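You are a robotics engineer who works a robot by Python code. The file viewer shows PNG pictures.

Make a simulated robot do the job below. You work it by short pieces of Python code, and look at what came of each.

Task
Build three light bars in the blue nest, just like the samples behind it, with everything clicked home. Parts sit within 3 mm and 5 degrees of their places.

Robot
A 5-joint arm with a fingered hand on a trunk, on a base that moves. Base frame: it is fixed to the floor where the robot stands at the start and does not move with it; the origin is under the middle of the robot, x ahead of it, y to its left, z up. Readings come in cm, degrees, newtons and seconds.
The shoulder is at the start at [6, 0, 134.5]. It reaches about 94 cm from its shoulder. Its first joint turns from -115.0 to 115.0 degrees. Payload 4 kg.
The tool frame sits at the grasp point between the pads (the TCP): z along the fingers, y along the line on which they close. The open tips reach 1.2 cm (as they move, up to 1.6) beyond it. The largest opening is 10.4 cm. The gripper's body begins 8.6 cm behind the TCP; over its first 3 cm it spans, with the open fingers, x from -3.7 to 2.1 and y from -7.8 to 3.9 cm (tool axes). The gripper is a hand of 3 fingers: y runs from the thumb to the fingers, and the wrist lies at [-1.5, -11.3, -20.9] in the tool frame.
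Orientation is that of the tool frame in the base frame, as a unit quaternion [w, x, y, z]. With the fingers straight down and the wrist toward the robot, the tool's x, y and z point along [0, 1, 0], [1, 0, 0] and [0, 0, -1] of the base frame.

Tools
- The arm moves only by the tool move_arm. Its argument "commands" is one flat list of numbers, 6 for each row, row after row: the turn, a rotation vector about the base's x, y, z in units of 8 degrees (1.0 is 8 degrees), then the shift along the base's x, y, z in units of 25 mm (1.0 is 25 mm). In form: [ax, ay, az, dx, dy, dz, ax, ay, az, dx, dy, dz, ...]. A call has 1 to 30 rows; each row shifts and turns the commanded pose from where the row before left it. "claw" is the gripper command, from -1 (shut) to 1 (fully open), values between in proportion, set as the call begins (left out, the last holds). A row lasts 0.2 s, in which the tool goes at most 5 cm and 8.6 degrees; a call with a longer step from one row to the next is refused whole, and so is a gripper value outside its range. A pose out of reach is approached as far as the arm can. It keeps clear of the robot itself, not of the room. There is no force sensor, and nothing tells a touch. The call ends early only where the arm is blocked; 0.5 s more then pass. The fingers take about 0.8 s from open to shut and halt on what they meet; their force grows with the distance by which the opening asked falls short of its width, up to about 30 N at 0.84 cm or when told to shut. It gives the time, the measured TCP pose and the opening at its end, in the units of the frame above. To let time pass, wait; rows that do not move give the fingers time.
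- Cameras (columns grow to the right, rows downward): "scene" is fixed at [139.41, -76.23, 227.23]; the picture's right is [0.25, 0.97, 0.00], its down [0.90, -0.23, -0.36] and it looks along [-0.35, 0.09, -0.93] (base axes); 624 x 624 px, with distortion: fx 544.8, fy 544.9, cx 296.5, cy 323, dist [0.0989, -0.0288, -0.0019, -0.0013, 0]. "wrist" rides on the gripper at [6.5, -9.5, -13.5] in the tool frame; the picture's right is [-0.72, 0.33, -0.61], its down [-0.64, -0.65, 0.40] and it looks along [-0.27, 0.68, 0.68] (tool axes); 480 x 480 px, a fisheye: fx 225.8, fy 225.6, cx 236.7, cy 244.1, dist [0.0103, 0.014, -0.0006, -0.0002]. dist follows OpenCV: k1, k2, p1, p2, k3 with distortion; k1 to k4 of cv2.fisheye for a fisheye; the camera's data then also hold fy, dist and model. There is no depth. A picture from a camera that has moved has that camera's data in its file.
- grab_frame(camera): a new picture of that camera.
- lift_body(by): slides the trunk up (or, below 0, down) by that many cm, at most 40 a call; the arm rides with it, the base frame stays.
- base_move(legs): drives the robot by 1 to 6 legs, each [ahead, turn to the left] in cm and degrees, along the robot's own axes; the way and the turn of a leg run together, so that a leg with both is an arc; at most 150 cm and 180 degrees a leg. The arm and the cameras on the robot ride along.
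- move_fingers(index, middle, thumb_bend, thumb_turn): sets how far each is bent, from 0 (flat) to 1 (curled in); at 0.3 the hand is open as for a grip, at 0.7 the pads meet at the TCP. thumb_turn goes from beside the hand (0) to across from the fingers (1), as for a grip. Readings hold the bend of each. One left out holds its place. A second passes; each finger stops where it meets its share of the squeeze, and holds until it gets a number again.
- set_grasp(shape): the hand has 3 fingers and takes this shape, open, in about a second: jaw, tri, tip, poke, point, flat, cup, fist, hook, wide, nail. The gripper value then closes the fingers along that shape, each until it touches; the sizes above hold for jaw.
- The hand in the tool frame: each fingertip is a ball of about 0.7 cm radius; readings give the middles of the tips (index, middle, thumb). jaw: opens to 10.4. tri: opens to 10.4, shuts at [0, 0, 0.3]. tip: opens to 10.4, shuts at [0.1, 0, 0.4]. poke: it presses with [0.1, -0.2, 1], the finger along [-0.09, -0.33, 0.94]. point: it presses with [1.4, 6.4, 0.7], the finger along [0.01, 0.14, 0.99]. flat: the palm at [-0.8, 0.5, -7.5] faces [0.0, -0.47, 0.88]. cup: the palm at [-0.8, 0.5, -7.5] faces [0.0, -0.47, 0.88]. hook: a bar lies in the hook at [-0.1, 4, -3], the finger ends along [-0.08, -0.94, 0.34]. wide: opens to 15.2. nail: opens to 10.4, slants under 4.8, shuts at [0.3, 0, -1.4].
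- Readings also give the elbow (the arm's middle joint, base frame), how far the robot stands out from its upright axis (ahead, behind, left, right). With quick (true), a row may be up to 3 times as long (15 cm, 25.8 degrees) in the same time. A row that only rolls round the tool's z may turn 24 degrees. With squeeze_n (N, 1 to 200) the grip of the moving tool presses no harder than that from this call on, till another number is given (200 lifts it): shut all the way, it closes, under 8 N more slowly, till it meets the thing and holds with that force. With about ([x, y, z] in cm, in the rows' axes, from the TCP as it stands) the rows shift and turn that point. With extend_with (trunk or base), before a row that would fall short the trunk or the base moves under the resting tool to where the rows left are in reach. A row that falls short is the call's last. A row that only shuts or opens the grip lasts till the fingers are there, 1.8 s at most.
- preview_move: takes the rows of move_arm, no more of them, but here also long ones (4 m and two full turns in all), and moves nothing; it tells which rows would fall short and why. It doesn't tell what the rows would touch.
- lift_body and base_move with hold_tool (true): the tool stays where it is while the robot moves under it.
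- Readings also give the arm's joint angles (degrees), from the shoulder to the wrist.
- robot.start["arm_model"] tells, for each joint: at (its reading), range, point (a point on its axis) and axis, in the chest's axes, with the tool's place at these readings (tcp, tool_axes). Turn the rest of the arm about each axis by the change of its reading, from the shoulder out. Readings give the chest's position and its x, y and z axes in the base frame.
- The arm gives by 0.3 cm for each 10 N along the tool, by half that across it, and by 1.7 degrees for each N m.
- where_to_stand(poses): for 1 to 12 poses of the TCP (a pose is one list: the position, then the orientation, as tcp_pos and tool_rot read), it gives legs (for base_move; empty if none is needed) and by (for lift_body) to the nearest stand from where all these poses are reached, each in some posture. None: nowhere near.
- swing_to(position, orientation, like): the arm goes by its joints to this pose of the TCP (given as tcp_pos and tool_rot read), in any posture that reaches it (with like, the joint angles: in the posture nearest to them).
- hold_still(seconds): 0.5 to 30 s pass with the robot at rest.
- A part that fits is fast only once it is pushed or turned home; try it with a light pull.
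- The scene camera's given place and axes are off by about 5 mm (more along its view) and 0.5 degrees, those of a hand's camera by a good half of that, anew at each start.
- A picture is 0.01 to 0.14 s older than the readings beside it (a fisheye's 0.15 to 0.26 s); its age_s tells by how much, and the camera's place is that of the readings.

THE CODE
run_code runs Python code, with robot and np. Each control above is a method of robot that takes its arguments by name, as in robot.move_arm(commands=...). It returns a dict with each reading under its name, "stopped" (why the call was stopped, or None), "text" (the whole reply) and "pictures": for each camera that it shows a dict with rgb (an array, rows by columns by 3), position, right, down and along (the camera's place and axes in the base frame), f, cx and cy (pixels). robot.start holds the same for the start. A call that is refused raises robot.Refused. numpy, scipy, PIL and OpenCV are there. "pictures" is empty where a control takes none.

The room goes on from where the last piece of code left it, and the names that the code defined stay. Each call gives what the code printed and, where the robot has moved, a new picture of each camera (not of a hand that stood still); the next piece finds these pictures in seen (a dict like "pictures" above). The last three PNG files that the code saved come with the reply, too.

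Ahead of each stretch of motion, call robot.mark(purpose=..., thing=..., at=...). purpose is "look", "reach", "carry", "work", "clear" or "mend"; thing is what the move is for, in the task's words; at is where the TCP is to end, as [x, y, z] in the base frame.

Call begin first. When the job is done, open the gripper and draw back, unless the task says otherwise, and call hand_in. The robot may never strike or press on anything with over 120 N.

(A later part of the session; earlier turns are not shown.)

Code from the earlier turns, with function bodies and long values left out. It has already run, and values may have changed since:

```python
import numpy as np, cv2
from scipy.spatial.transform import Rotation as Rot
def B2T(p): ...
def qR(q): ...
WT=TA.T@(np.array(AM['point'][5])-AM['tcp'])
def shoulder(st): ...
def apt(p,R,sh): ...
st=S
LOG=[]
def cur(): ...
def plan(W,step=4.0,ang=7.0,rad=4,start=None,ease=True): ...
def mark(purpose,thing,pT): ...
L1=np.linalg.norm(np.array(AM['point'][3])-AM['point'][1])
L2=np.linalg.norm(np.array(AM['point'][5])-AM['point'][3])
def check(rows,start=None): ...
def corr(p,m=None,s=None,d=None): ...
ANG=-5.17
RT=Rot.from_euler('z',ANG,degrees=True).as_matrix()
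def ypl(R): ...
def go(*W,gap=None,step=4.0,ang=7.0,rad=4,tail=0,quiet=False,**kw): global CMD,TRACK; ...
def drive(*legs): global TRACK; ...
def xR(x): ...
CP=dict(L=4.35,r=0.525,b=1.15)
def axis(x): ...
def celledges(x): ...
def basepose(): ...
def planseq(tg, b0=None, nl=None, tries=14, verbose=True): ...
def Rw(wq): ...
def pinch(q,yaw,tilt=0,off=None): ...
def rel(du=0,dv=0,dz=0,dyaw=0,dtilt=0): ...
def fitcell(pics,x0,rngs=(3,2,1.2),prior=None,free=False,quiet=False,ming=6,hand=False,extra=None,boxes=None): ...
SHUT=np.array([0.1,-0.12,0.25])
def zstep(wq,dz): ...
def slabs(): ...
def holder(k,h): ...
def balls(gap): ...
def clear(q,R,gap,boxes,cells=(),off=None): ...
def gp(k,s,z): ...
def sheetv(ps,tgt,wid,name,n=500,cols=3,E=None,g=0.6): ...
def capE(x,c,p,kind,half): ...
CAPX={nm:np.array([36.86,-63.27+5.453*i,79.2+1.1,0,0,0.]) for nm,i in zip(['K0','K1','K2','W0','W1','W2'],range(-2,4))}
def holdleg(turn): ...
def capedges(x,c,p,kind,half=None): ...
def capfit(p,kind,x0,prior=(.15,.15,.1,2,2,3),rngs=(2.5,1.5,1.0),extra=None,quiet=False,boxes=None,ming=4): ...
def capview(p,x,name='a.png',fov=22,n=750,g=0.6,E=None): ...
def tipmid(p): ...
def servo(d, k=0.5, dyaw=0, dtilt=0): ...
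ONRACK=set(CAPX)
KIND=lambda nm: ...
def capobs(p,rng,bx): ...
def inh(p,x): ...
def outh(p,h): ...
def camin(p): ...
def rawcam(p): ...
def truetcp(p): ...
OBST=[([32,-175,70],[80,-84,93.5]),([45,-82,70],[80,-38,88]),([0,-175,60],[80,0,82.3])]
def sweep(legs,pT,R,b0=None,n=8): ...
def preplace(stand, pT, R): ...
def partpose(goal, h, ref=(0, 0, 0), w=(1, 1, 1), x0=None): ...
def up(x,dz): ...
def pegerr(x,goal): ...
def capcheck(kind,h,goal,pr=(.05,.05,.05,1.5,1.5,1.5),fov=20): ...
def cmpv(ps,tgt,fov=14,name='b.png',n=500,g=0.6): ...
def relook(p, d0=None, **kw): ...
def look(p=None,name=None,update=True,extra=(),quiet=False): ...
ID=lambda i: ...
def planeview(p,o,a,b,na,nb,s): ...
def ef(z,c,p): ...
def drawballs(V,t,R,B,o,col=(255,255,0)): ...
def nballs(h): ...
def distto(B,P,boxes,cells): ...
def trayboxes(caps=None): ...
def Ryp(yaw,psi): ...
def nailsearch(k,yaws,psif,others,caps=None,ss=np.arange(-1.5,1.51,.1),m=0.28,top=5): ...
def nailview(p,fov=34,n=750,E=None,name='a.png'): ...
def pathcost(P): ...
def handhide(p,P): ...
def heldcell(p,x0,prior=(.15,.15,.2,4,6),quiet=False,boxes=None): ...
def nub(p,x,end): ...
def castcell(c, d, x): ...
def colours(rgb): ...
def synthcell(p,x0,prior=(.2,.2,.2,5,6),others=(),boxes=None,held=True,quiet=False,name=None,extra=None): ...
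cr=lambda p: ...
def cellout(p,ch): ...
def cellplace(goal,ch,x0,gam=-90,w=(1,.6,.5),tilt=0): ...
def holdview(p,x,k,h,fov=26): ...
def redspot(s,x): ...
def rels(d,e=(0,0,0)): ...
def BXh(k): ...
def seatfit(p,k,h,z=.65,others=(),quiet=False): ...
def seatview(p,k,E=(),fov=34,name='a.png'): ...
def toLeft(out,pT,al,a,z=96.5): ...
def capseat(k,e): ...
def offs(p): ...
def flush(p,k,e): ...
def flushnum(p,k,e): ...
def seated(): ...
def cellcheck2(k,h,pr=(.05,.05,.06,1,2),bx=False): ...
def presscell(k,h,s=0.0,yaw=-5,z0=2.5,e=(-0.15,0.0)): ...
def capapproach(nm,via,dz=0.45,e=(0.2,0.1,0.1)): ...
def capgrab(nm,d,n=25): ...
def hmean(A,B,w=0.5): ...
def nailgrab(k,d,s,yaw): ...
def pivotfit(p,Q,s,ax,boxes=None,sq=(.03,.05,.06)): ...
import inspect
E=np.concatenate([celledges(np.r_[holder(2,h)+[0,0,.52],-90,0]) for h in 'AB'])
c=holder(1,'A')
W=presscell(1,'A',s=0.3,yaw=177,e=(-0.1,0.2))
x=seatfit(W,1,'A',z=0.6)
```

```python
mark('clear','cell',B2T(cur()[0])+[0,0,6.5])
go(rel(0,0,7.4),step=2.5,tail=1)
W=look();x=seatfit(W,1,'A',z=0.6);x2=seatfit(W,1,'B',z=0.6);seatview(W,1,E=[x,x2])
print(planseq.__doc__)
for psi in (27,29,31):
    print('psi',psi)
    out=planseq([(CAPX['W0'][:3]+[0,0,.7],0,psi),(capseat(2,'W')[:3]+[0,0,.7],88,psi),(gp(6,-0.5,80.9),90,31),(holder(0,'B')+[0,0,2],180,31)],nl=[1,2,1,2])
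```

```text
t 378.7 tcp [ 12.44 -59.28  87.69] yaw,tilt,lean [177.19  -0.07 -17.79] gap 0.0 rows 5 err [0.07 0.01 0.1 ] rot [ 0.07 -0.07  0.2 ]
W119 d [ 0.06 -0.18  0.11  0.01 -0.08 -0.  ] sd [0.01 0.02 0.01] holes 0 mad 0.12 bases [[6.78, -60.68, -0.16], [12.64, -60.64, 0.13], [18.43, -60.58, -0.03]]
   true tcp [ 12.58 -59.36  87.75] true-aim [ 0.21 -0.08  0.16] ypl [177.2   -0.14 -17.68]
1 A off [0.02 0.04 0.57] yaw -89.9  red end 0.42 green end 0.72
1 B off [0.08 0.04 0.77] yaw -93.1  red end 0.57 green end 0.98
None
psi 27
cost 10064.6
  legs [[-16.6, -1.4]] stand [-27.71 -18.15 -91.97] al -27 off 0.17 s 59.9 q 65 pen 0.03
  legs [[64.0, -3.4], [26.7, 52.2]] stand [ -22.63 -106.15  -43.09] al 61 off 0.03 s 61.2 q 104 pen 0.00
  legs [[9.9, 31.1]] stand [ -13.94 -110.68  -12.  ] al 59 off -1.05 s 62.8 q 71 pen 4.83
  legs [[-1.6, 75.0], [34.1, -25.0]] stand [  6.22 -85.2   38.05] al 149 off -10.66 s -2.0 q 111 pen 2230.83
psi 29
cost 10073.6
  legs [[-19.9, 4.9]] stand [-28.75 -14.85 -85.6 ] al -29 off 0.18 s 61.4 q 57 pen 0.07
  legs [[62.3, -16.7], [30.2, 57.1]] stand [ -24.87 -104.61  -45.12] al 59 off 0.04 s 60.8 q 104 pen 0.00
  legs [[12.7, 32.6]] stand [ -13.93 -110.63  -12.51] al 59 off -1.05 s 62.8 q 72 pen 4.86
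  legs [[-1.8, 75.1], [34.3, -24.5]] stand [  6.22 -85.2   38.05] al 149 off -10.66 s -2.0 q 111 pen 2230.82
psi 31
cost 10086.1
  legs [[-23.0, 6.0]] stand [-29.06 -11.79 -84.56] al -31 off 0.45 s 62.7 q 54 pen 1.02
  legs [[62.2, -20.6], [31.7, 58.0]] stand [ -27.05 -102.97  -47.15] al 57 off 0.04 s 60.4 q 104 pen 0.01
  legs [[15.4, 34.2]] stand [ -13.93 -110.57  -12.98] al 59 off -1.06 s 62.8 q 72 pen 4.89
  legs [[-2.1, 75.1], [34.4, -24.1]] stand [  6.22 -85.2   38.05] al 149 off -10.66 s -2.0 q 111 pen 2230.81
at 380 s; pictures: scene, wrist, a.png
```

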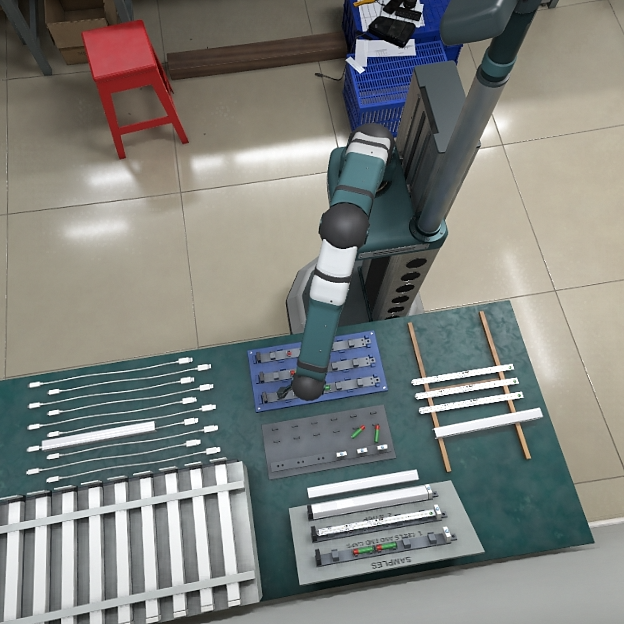

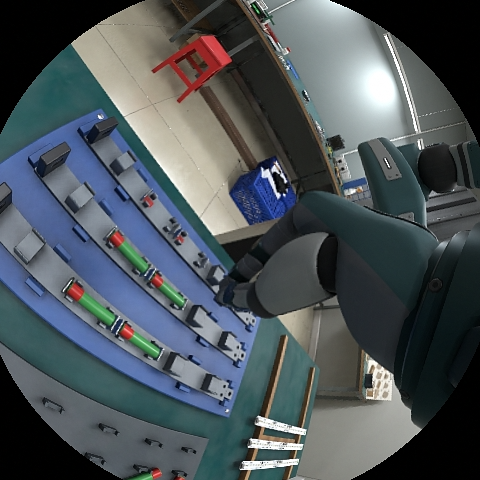

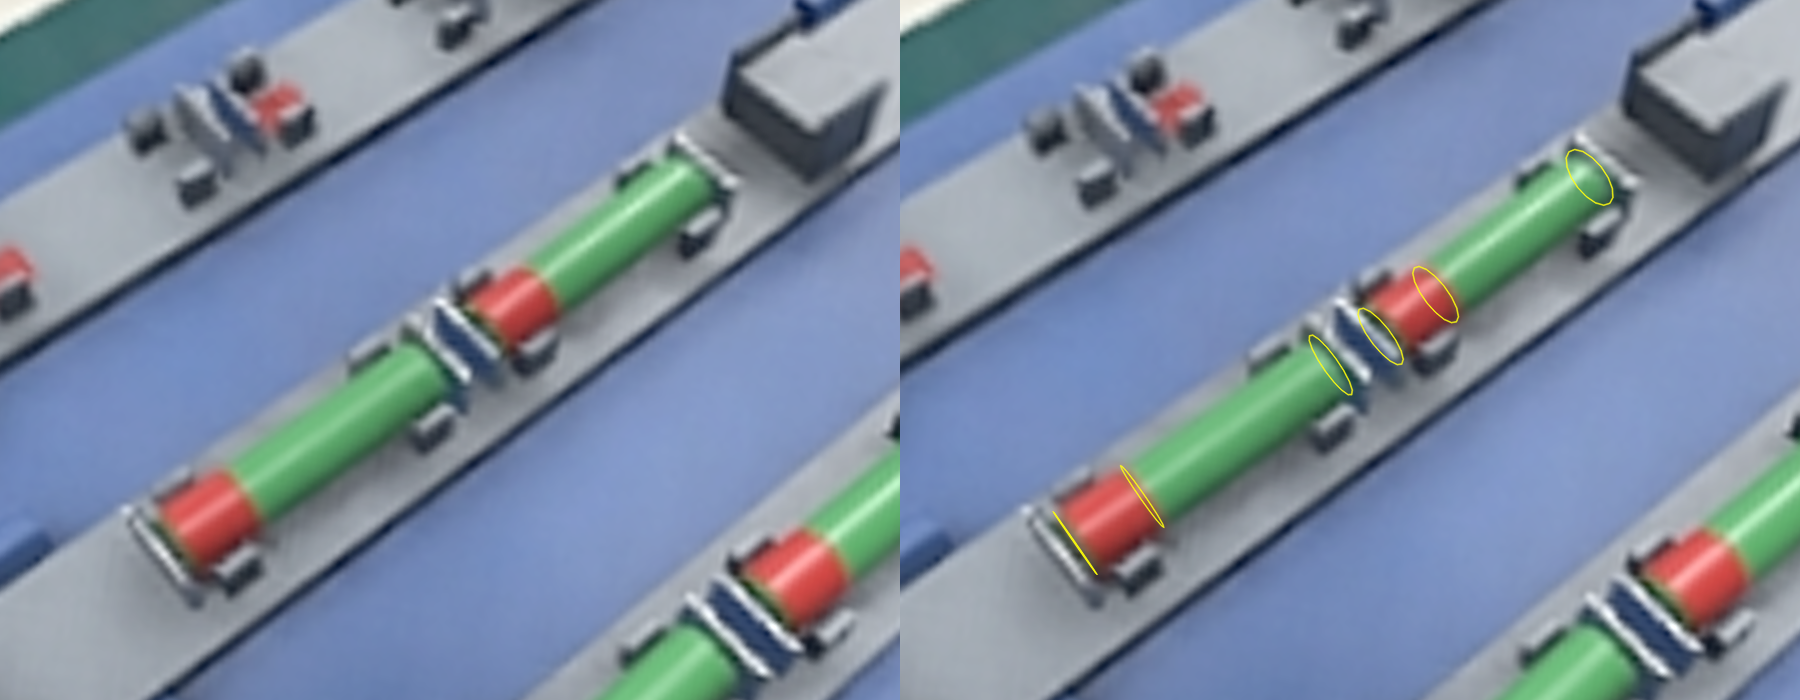

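```python
print(L1,L2,WT,shoulder(st))
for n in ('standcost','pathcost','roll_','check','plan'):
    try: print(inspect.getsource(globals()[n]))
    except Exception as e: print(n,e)
print(OBST)
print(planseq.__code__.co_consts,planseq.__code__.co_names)
for psi,p6 in ((29,31),(29,35),(27,35)):
    print('psi',psi,p6)
    out=planseq([(CAPX['W0'][:3]+[0,0,.7],0,psi),(capseat(2,'W')[:3]+[0,0,.7],88,psi),(gp(6,-0.5,80.9),90,p6),(holder(0,'B')+[0,0,2],180,180+p6)],nl=[1,2,1,2])
```

```text
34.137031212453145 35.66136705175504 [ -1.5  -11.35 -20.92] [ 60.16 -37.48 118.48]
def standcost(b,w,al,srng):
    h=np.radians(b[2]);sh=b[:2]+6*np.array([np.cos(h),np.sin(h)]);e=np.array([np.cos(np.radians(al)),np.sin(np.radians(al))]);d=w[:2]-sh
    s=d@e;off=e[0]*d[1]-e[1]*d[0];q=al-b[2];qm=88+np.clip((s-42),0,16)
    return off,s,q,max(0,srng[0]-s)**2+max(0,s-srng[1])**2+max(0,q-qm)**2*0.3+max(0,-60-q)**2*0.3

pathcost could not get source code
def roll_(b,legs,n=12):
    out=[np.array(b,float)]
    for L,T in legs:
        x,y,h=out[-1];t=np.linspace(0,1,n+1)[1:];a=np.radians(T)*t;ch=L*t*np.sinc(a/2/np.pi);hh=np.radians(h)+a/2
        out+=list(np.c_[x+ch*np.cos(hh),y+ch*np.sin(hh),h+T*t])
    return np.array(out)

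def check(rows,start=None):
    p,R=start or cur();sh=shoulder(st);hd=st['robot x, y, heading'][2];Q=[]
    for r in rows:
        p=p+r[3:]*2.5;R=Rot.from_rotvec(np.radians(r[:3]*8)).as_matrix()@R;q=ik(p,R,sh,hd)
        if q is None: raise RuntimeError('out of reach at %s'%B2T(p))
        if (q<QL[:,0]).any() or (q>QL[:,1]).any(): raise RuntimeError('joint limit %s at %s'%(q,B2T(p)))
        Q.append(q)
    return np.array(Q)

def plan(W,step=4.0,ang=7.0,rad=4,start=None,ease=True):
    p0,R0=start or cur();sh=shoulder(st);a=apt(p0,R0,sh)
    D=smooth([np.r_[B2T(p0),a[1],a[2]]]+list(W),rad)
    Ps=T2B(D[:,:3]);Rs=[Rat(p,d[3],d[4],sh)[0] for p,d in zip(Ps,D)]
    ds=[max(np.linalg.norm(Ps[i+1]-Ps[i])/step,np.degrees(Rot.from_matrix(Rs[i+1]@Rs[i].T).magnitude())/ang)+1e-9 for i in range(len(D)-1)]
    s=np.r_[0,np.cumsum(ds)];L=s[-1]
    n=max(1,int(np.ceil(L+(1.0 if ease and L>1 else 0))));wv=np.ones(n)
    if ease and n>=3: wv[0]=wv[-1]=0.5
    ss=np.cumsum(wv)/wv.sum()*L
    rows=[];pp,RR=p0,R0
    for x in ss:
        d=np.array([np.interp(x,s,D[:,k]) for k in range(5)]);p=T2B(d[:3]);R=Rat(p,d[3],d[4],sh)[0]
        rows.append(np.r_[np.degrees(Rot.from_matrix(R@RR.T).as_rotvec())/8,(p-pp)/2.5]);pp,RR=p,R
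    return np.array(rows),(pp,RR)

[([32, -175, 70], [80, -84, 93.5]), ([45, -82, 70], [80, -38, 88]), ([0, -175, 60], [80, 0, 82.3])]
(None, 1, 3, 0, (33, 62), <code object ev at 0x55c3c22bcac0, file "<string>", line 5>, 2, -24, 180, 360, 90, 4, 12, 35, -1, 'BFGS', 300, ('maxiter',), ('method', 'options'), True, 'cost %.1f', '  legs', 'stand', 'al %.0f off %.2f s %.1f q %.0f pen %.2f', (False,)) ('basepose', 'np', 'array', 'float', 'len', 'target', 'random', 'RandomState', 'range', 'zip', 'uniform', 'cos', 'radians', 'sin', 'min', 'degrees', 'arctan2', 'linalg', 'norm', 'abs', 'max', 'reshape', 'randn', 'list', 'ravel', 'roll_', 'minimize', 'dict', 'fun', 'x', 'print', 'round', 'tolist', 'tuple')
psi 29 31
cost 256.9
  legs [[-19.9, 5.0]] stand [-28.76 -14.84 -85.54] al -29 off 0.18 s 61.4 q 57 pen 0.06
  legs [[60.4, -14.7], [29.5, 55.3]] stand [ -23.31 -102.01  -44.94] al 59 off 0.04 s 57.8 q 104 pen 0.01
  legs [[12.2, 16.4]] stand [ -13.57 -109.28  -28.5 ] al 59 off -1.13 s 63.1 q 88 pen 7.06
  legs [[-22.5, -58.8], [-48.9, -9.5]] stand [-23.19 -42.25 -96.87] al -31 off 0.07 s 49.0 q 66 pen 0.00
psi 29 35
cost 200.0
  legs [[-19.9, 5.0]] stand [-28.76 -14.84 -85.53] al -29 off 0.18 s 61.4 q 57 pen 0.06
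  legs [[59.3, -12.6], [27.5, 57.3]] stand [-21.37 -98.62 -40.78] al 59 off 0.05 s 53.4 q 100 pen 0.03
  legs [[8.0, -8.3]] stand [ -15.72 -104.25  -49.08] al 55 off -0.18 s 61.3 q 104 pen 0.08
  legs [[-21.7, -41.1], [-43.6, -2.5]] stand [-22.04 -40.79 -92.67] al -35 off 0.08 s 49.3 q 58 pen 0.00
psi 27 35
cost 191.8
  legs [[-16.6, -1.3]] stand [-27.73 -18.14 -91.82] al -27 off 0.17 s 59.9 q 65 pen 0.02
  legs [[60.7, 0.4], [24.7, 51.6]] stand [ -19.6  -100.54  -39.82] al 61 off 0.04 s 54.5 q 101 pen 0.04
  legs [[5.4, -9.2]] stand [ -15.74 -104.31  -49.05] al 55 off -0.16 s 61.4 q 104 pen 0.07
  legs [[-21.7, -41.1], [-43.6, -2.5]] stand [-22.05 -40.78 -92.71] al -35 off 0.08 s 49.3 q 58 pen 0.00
at 380 s; pictures: none, as the robot has not moved
```

```python
tg=capseat(2,'W')[:3]+[0,-1.5,-0.5]
def vis(tg,n=9,maxang=75):
    o=[]
    for p in LOG:
        if not p['id'].startswith('W'): continue
        pc=corr(p);c=B2T(pc['position']);d=tg-c;r=np.linalg.norm(d)
        ang=np.degrees(np.arccos((RT.T@np.array(pc['along']))@d/r))
        if ang<maxang: o.append((r,p['id'],round(ang),np.round(c,1)))
    o.sort(key=lambda a:a[0]);return o[:n]
for o in vis(tg,20,62): print(o)
sheetv([ID(o[1]) for o in vis(tg,9,60)],tg,9,'b.png',n=600)
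```

```text
(np.float64(12.845375353118472), 'W71', 39, array([  9.8, -48.7,  89.4]))
(np.float64(12.927944517468498), 'W72', 39, array([  9.6, -48.6,  89.5]))
(np.float64(13.065224841942264), 'W32', 61, array([  9.3, -51.9,  88.2]))
(np.float64(13.671102287621968), 'W30', 60, array([  9.3, -51.8,  89.1]))
(np.float64(13.757941729483111), 'W75', 41, array([  9.9, -48.5,  90.8]))
(np.float64(13.777385898490072), 'W69', 39, array([  9.4, -48.7,  90.4]))
(np.float64(14.093399953070545), 'W76', 60, array([ 10.4, -52.5,  90.4]))
(np.float64(14.37737633685455), 'W34', 58, array([  9.2, -51.3,  90.3]))
(np.float64(15.142055770944923), 'W37', 58, array([  9.2, -51.5,  91.3]))
(np.float64(16.511870198468216), 'W74', 40, array([  9.6, -48.6,  94. ]))
(np.float64(17.342527630218235), 'W12', 39, array([  8.9, -53.3,  93.2]))
(np.float64(17.3924706773001), 'W77', 61, array([ 11.2, -53. ,  94.8]))
(np.float64(17.445465327507698), 'W11', 39, array([  8.8, -53.4,  93.2]))
(np.float64(17.67153120295509), 'W10', 39, array([  9.3, -53.3,  93.9]))
(np.float64(18.25585127851837), 'W9', 39, array([  9.3, -53.2,  94.7]))
(np.float64(18.427094619891037), 'W96', 52, array([  3.9, -53.5,  89.5]))
(np.float64(18.991829367352743), 'W95', 52, array([  3.8, -53.7,  90.3]))
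(np.float64(19.04876634244149), 'W98', 53, array([  4.3, -53.6,  91.1]))
(np.float64(19.628140859548697), 'W113', 29, array([  7. , -46.3,  96. ]))
(np.float64(21.145708622540848), 'W97', 50, array([  3.8, -53.5,  93.9]))
at 380 s; pictures: b.png
```

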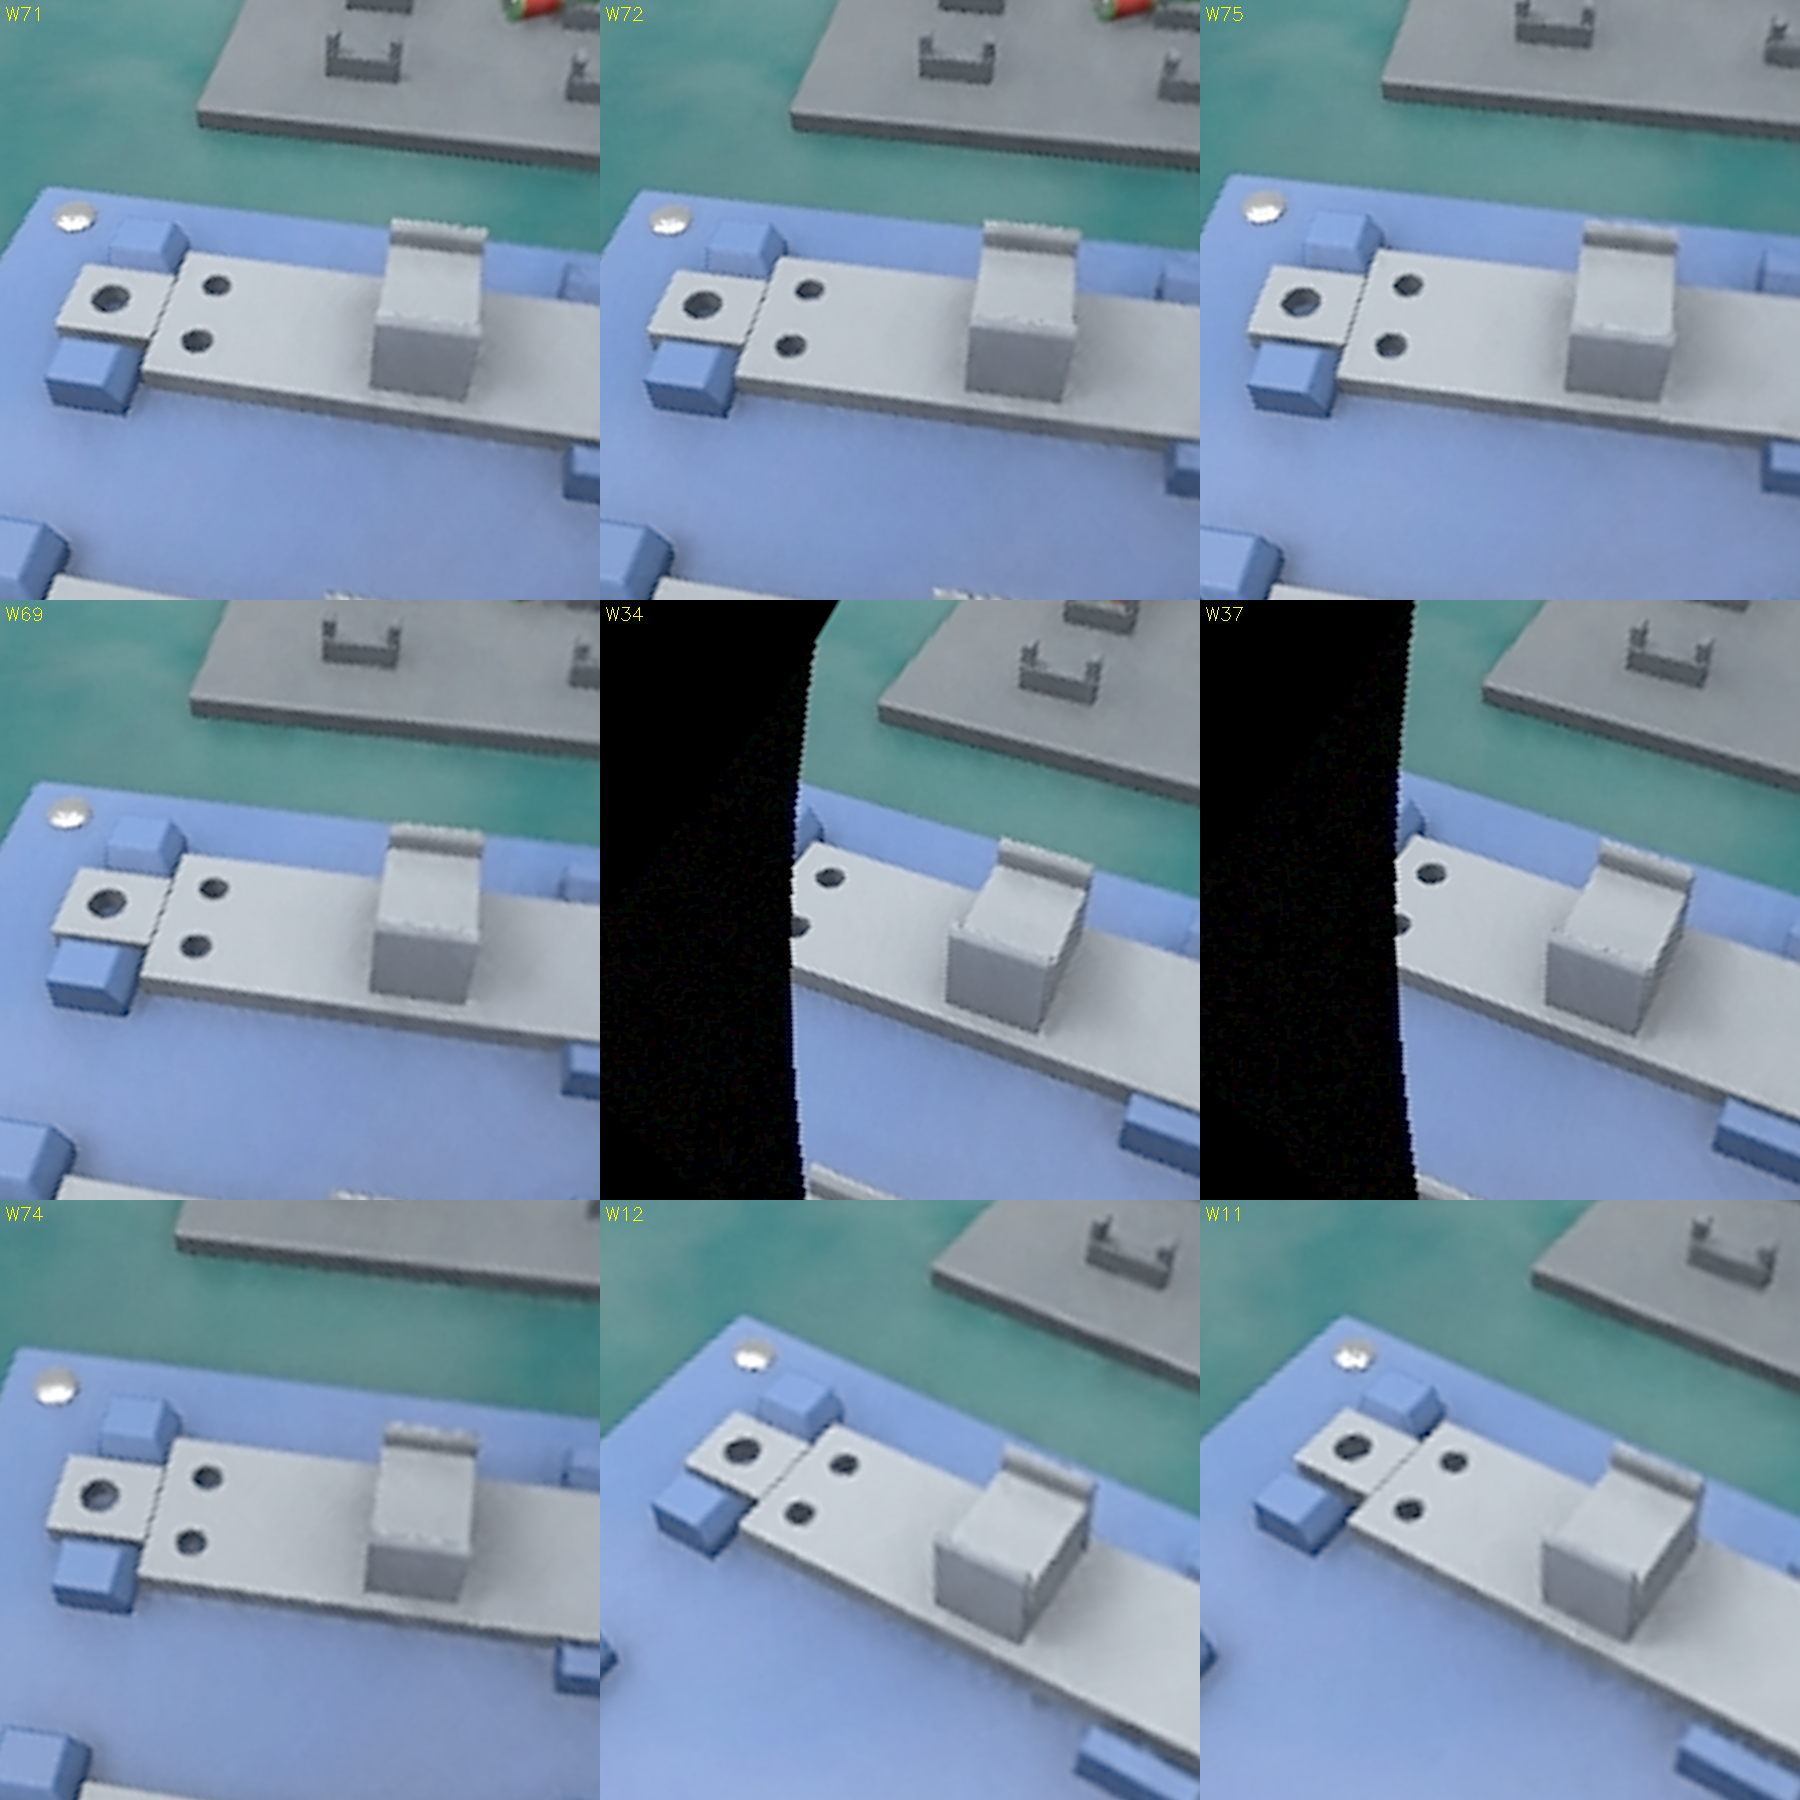

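```python
tg=CAPX['W0'][:3]
L=vis(tg,40,62)
for o in L[:14]: print(o)
sheetv([ID(o[1]) for o in L[:18:3]],tg,7,'b.png',n=600)
```

```text
(np.float64(13.398835874576545), 'W80', 31, array([ 26.8, -56.8,  89.1]))
(np.float64(13.399436315500012), 'W79', 31, array([ 26.8, -56.8,  89.1]))
(np.float64(13.427498418965879), 'W81', 30, array([ 26.6, -56.8,  88.9]))
(np.float64(13.428268008219117), 'W82', 30, array([ 26.6, -56.8,  88.9]))
(np.float64(14.340199809128457), 'W78', 31, array([ 26.5, -56.7,  90.2]))
(np.float64(14.526032079060737), 'W101', 52, array([ 26.6, -62.7,  89.3]))
(np.float64(14.589179153739481), 'W51', 12, array([ 26.8, -51.5,  88.8]))
(np.float64(14.92898633134097), 'W50', 11, array([ 26.6, -51.3,  88.9]))
(np.float64(15.27217729433232), 'W49', 16, array([ 27.1, -51.4,  90.1]))
(np.float64(15.284405855836999), 'W100', 52, array([ 26.6, -62.8,  90.5]))
(np.float64(18.22203927629302), 'W52', 25, array([ 26.7, -51.6,  94.1]))
(np.float64(19.056260965055422), 'W43', 27, array([ 25.6, -53.7,  95.1]))
(np.float64(19.199338000111194), 'W40', 27, array([ 25. , -53.3,  94.7]))
(np.float64(19.276797939278705), 'W42', 27, array([ 24.8, -53. ,  94.6]))
at 380 s; pictures: b.png
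```

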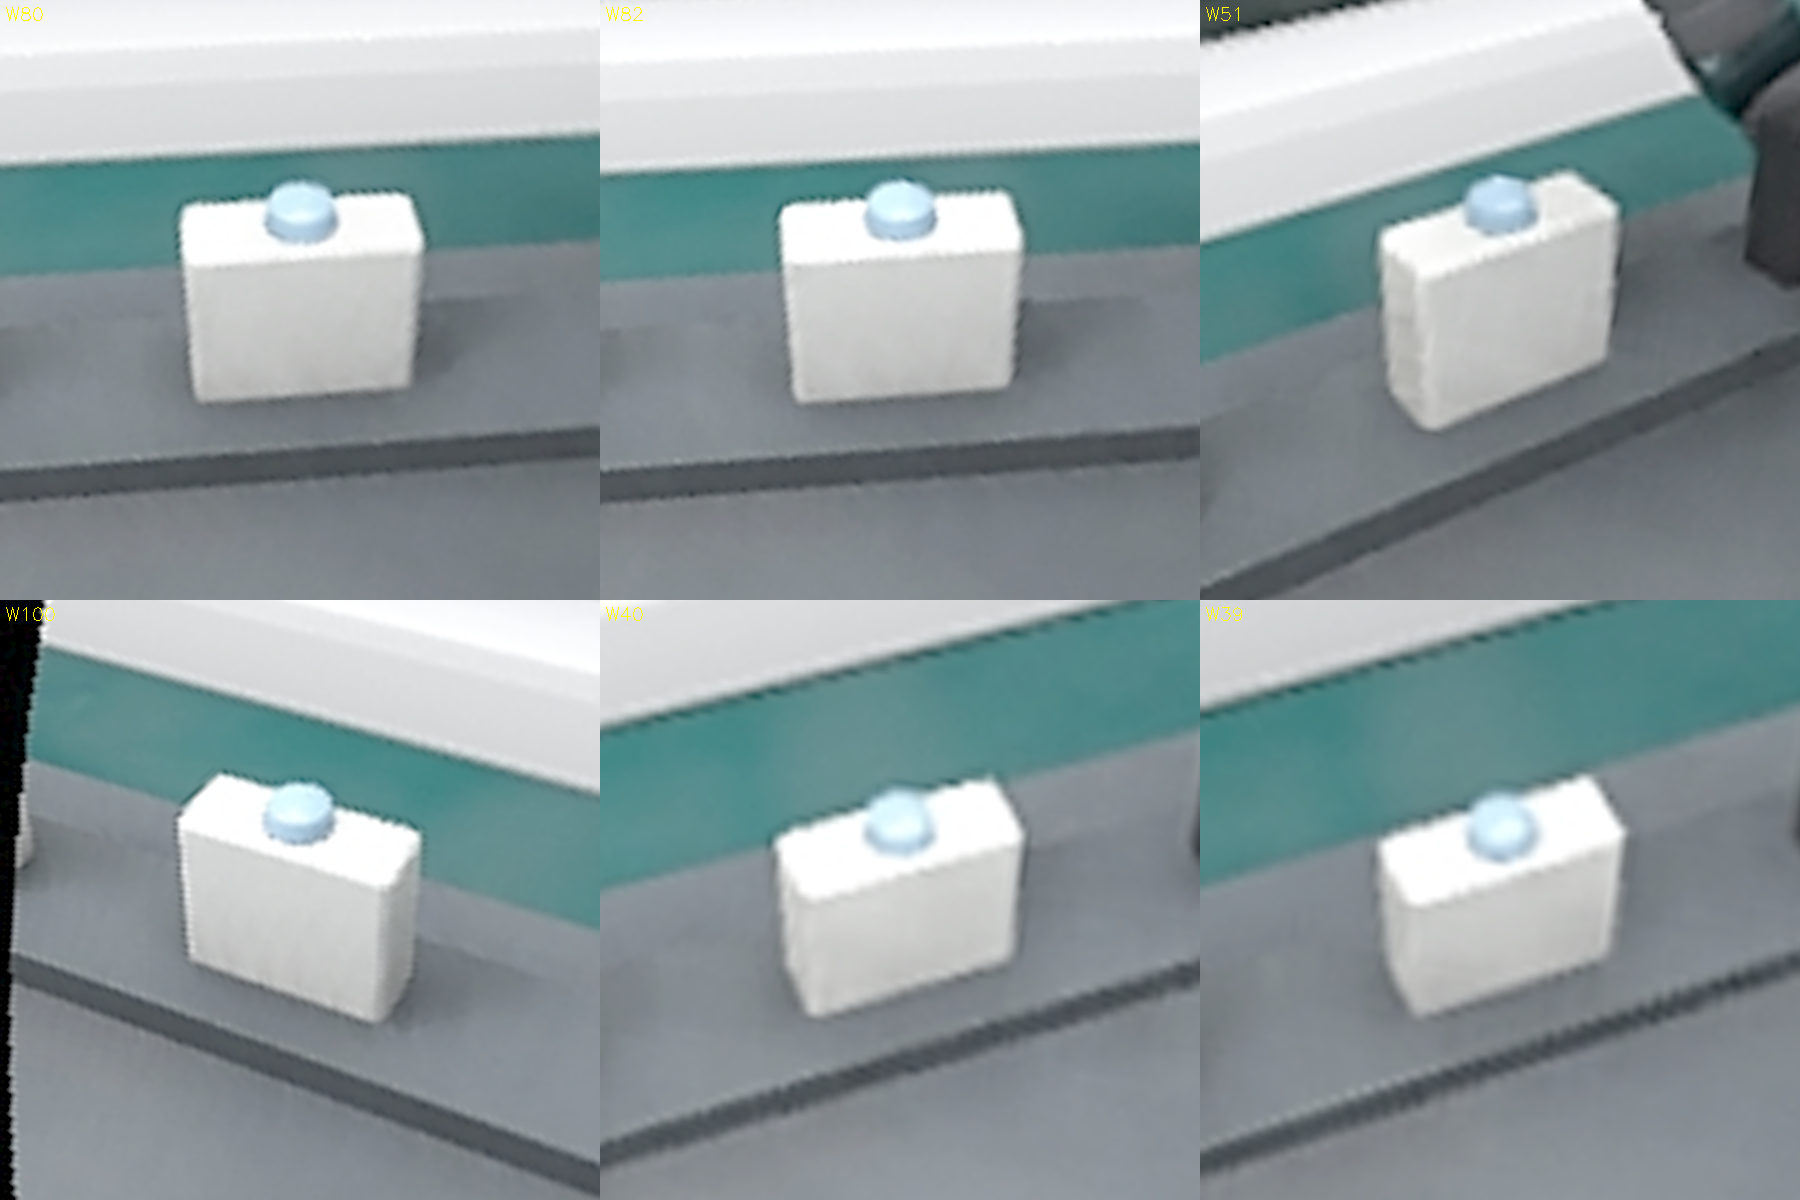

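```python
nm='W0';q=CAPX[nm][:3]+[0,0,0.6]
mark('reach','white end cap',q)
drive([-16.6,-1.3]);print(basepose(),B2T(cur()[0]))
wq=pinch(q+[-0.1,0,0.9]-np.array([0.2,0.1,0.1]),0,5);print(np.round(wq,2))
p0=B2T(cur()[0])
WP=[[p0[0]+5,p0[1]-3,93,-30,-115],[26,-51,94,0,-50],[34,-56.5,89,wq[3],wq[4]],zstep(wq,2.6),wq]
rows,end=plan(WP,4,8,3);Q=check(rows);print(len(rows));print(np.round(Q[::3]))
```

```text
t 381.7 tcpT [ 12.33 -43.26  87.6 ] al,th,ph,off [ -26.    -40.31 -151.91    0.1 ] gap 0.0 shT [-28.24 -23.89 118.44] head -91.63 q [-65.6, 59.4, 0.0, 79.8, 0.0, 81.1, 152.0]
[-28.02 -17.91 -91.63] [ 12.33 -43.26  87.6 ]
[ 36.6  -57.77  82.02  48.04  34.48]
29
[[-65.  59.  79.  81. 148.]
 [-63.  56.  76.  80. 124.]
 [-62.  55.  73.  75. 101.]
 [-61.  55.  71.  67.  80.]
 [-61.  56.  70.  59.  59.]
 [-62.  55.  71.  47.  38.]
 [-62.  55.  75.  33.  18.]
 [-63.  55.  79.  17.  -1.]
 [-64.  56.  83.   1. -21.]
 [-65.  68.  73.  -9. -34.]]
at 382 s; pictures: scene, wrist
```

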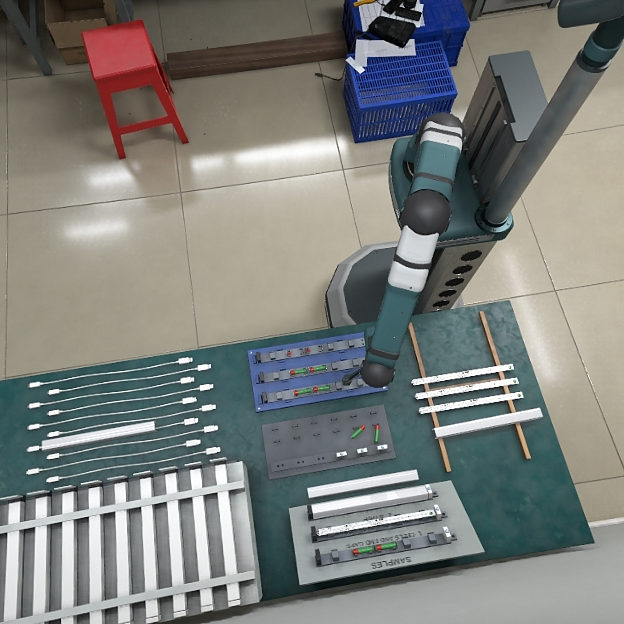

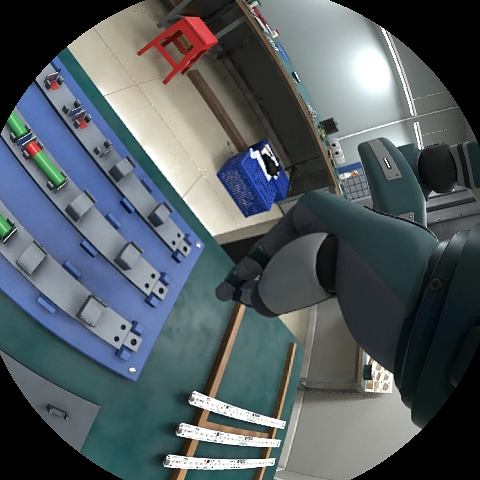

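```python
Ws=look(update=False)
go(*WP,gap=2.6,tail=1,rad=3,ang=8,squeeze_n=30)
W=look();x=capfit(W,KIND(nm),CAPX[nm],prior=(.05,.05,.03,2,2,3));capview(W,x);d=np.r_[x[:2]+[-0.07,0.15],CAPX[nm][2]+0.6+0.25]-truetcp(W)[0];print('to go',d,st['fingertips'])
```

```text
W120 d [ 0.03 -0.08  0.14  0.03 -0.03 -0.04] sd [0.01 0.02 0.02] holes 9 mad 0.11 bases [[6.77, -60.57, -0.17], [12.63, -60.53, 0.12], [18.41, -60.48, -0.02]]
   true tcp [ 12.34 -43.28  87.74] true-aim [0.12 0.11 0.08] ypl [175.98  -0.15 -17.76]
t 404.9 tcp [ 36.71 -57.73  81.84] yaw,tilt,lean [ -0.03   5.05 -24.89] gap 2.66 rows 30 err [ 0.11  0.04 -0.18] rot [ 0.11 -0.05 -0.02]
W121 d [0.11 0.13 0.4  0.05 0.01 0.09] sd [0.01 0.01 0.02] holes 0 mad 0.06 bases [[6.79, -60.62, -0.17], [12.61, -60.62, 0.08], [18.42, -60.58, -0.0]]
   true tcp [ 36.85 -57.57  82.23] true-aim [0.24 0.2  0.23] ypl [  0.05   5.04 -24.87]
cap [ 36.85 -57.84  80.31   0.91   0.39   1.59] sd [0.02 0.03 0.02 0.89 0.77 0.98] n 51 mad 0.09
to go [-0.07 -0.12 -1.08] [[0.03, 1.99, 0.44], [-0.87, -0.4, -4.7], [-0.02, -2.1, 0.31]]
at 405 s; pictures: scene, wrist, a.png
```

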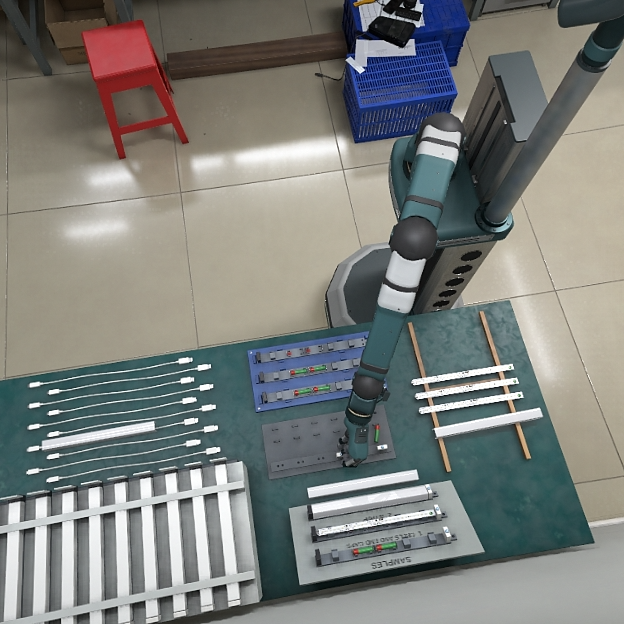

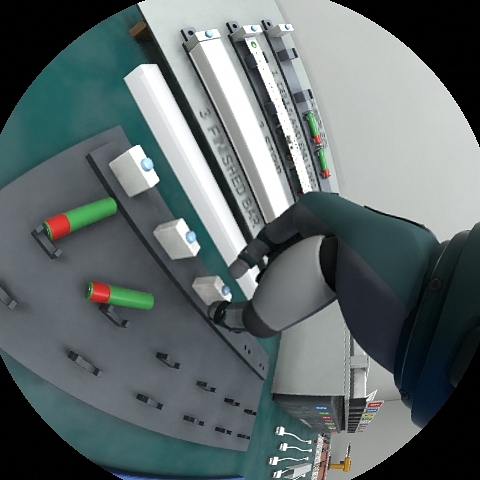

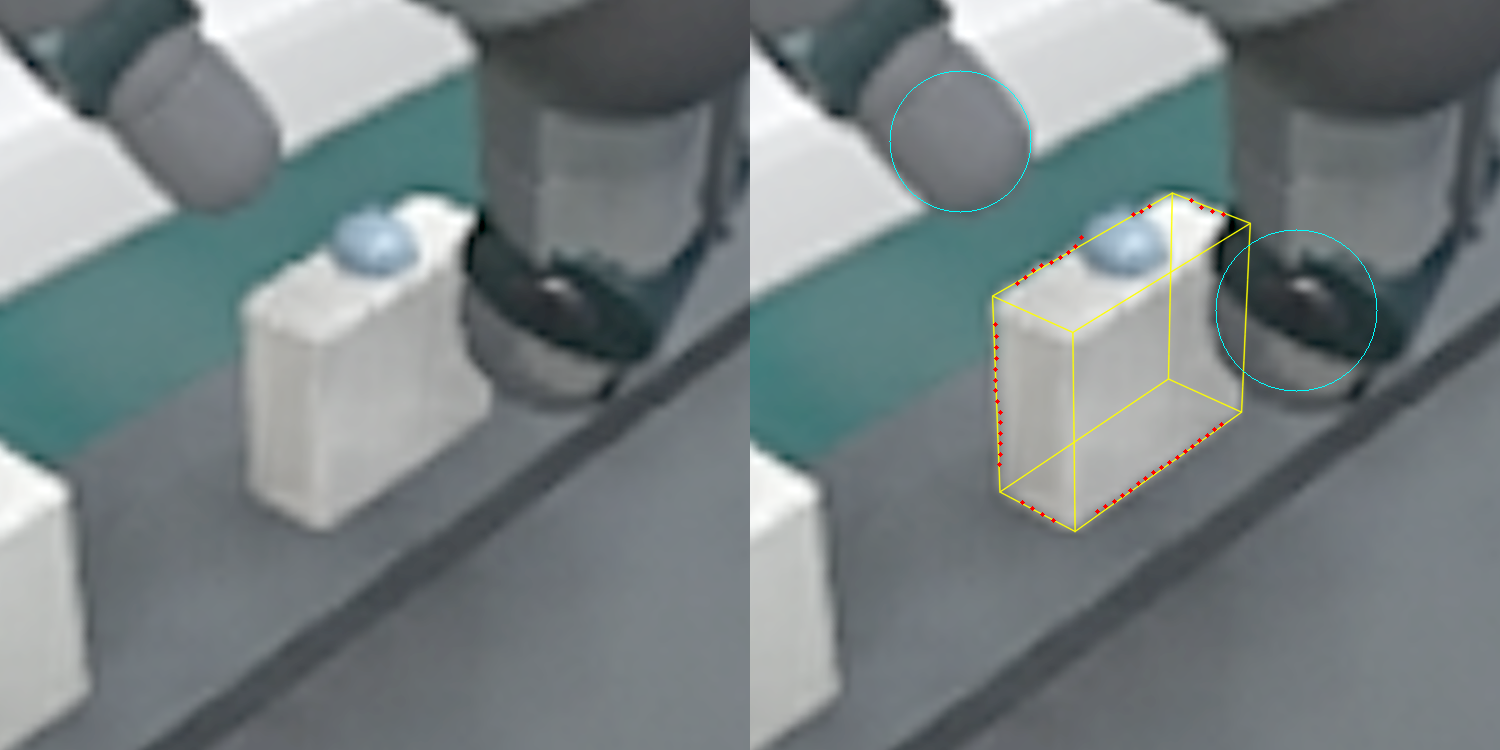

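```python
W,x,H0=capgrab(nm,d)
```

```text
t 405.9 tcp [ 36.62 -57.98  80.64] yaw,tilt,lean [ -0.12   5.   -24.99] gap 2.66 rows 2 err [ 0.08 -0.08 -0.28] rot [ 0.11  0.   -0.11]
t 407.8 tcp [ 36.75 -57.97  80.76] [ -0.27   5.04 -25.14] gap 0.5 bend [0.7, 0.97, 0.66, 1.0] tips [[0.11, 0.69, 0.33], [-0.92, -0.33, -5.38], [-0.01, -1.06, 0.18]]
W122 d [ 0.19  0.13 -0.03 -0.   -0.01  0.11] sd [0.01 0.01 0.01] holes 0 mad 0.07 bases [[6.79, -60.62, -0.17], [12.61, -60.62, 0.08], [18.42, -60.58, -0.0]]
   true tcp [ 36.8  -57.84  80.78] true-aim [ 0.25  0.06 -0.14] ypl [ -0.14   5.18 -24.93]
cap [ 36.82 -57.84  80.32   0.03   0.98   2.94] sd [0.03 0.03 0.03 1.04 0.97 1.47] n 38 mad 0.10
tips [-0.18 -0.05  0.19] in hand [ 0.19 -0.02  0.42]
at 408 s; pictures: scene, wrist, a.png
```

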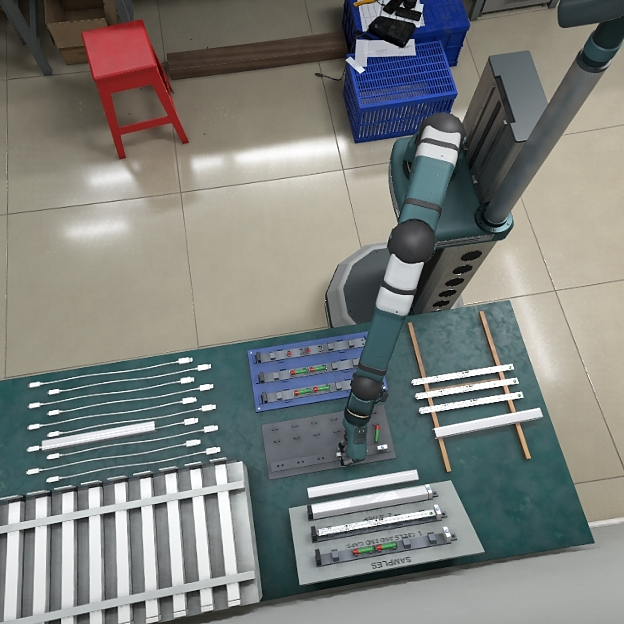

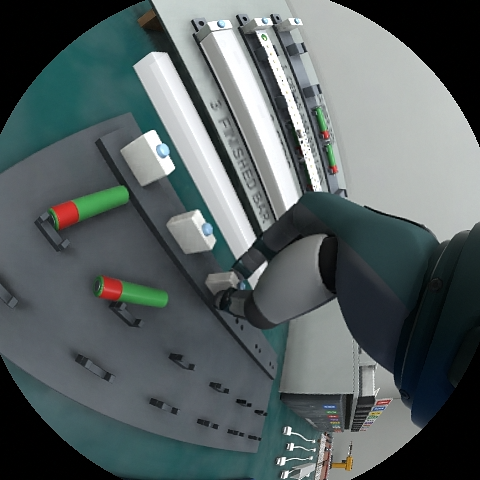

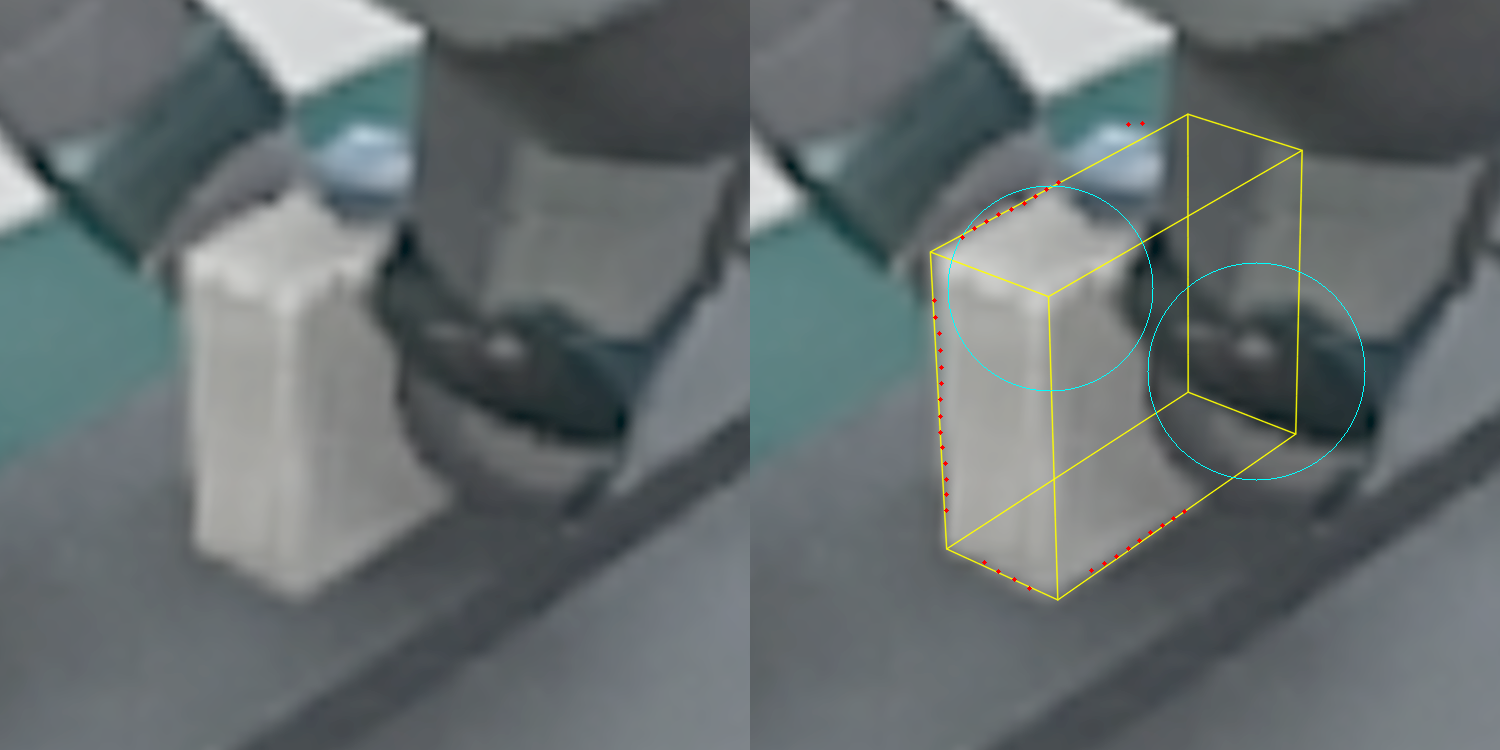

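```python
ONRACK.discard(nm)
a=apt(*cur(),shoulder(st));psi=ypl(cur()[1])[0]-(a[0]-ANG);print(a,psi,x)
pT=capseat(2,'W')[:3]+[0,0,.7]
print(nailsearch.__doc__)
for y6,p6 in ((90,35),(88,32),(86,30)):
    out=planseq([(pT,87,psi),(gp(6,-0.5,80.9),y6,p6)],nl=[2,1])
    q,S_=toLeft(out,pT,87-psi,a)
```

```text
[-32.15  48.14  34.36  -0.29] 26.709322594955506 [ 36.82 -57.84  80.32   0.03   0.98   2.94]
None
cost 101.0
  legs [[60.3, -0.7], [25.1, 51.3]] stand [ -20.46 -100.48  -40.97] al 60 off 0.04 s 55.0 q 101 pen 0.02
  legs [[6.0, 0.0]] stand [ -15.92 -104.43  -40.95] al 55 off -0.09 s 60.7 q 96 pen 0.01
[ 39.07 -13.23  96.5 ] max u 39.2 [ 8.39  8.96 12.25]
cost 105.1
  legs [[60.8, -1.5], [25.7, 50.7]] stand [ -21.11 -101.68  -42.4 ] al 60 off 0.04 s 56.5 q 103 pen 0.01
  legs [[7.3, 6.4]] stand [ -15.49 -106.26  -35.98] al 56 off -0.26 s 62.2 q 92 pen 0.30
[ 40.26 -11.25  96.5 ] max u 40.4 [ 8.92  8.28 12.25]
cost 106.9
  legs [[60.8, -1.5], [25.7, 50.7]] stand [ -21.13 -101.7   -42.41] al 60 off 0.04 s 56.6 q 103 pen 0.01
  legs [[7.4, 8.7]] stand [ -15.33 -106.23  -33.67] al 56 off -0.33 s 62.3 q 90 pen 0.53
[ 40.28 -11.25  96.5 ] max u 40.4 [ 8.89  8.27 12.25]
at 408 s; pictures: none, as the robot has not moved
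```

```python
out=planseq([(pT,87,psi),(gp(6,-0.5,80.9),90,35)],nl=[2,1],verbose=False)
q,S_=toLeft(out,pT,87-psi,a)
mark('carry','white end cap',pT)
w1=rel(0,0,1.2)
go(w1,step=0.6,quiet=True)
go(zstep(w1,6),[q[0]-1,(q[1]+w1[1])/2,94,a[1],a[2]],list(q)+[a[1],a[2]],rad=5)
print(st['finger_gap'])
drive(*out[0][0]);print(basepose(),B2T(cur()[0]),ypl(cur()[1]))
W=look();x1=outh(W,H0);x=capfit(W,'W' if KIND(nm)=='W' else KIND(nm),x1,prior=(.08,.05,.08,2,3,2.5));H1=inh(W,x);capview(W,x,fov=16);print(H1[0],H0[0],np.degrees(Rot.from_matrix(H1[1]@H0[1].T).as_rotvec()))
```

```text
[ 39.07 -13.23  96.5 ] max u 39.2 [ 8.39  8.96 12.25]
t 412.4 tcp [ 38.99 -13.26  96.66] yaw,tilt,lean [ 36.55   5.11 -25.01] gap 0.49 rows 14 err [-0.07 -0.03  0.16] rot [-0.05 -0.01 -0.02]
0.49
t 418.2 tcpT [ 19.22 -46.77  96.74] al,th,ph,off [59.85 47.94 34.38 -0.05] gap 0.49 shT [ -15.55 -105.1   118.45] head -41.43 q [-101.3, 45.6, 0.0, 93.6, 0.0, -7.2, -34.4]
[ -20.07 -101.27  -41.43] [ 19.22 -46.77  96.74] [ 86.73   4.93 -24.92]
W123 d [-0.15 -0.13  0.19  0.05  0.11 -0.06] sd [0.02 0.03 0.02] holes 7 mad 0.07 bases [[6.77, -60.56, -0.13], [12.64, -60.54, 0.12], [18.43, -60.5, 0.05]]
   true tcp [ 19.21 -46.73  96.85] true-aim [ 0.02 -0.01  0.25] ypl [ 86.77   5.07 -24.92]
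cap [ 19.17 -46.69  96.46  -3.38  -0.5   92.46] sd [0.04 0.04 0.04 1.11 1.66 1.46] n 31 mad 0.22
[0.2  0.01 0.35] [ 0.19 -0.02  0.42] [-0.67 -2.29 -2.85]
at 418 s; pictures: scene, wrist, a.png
```

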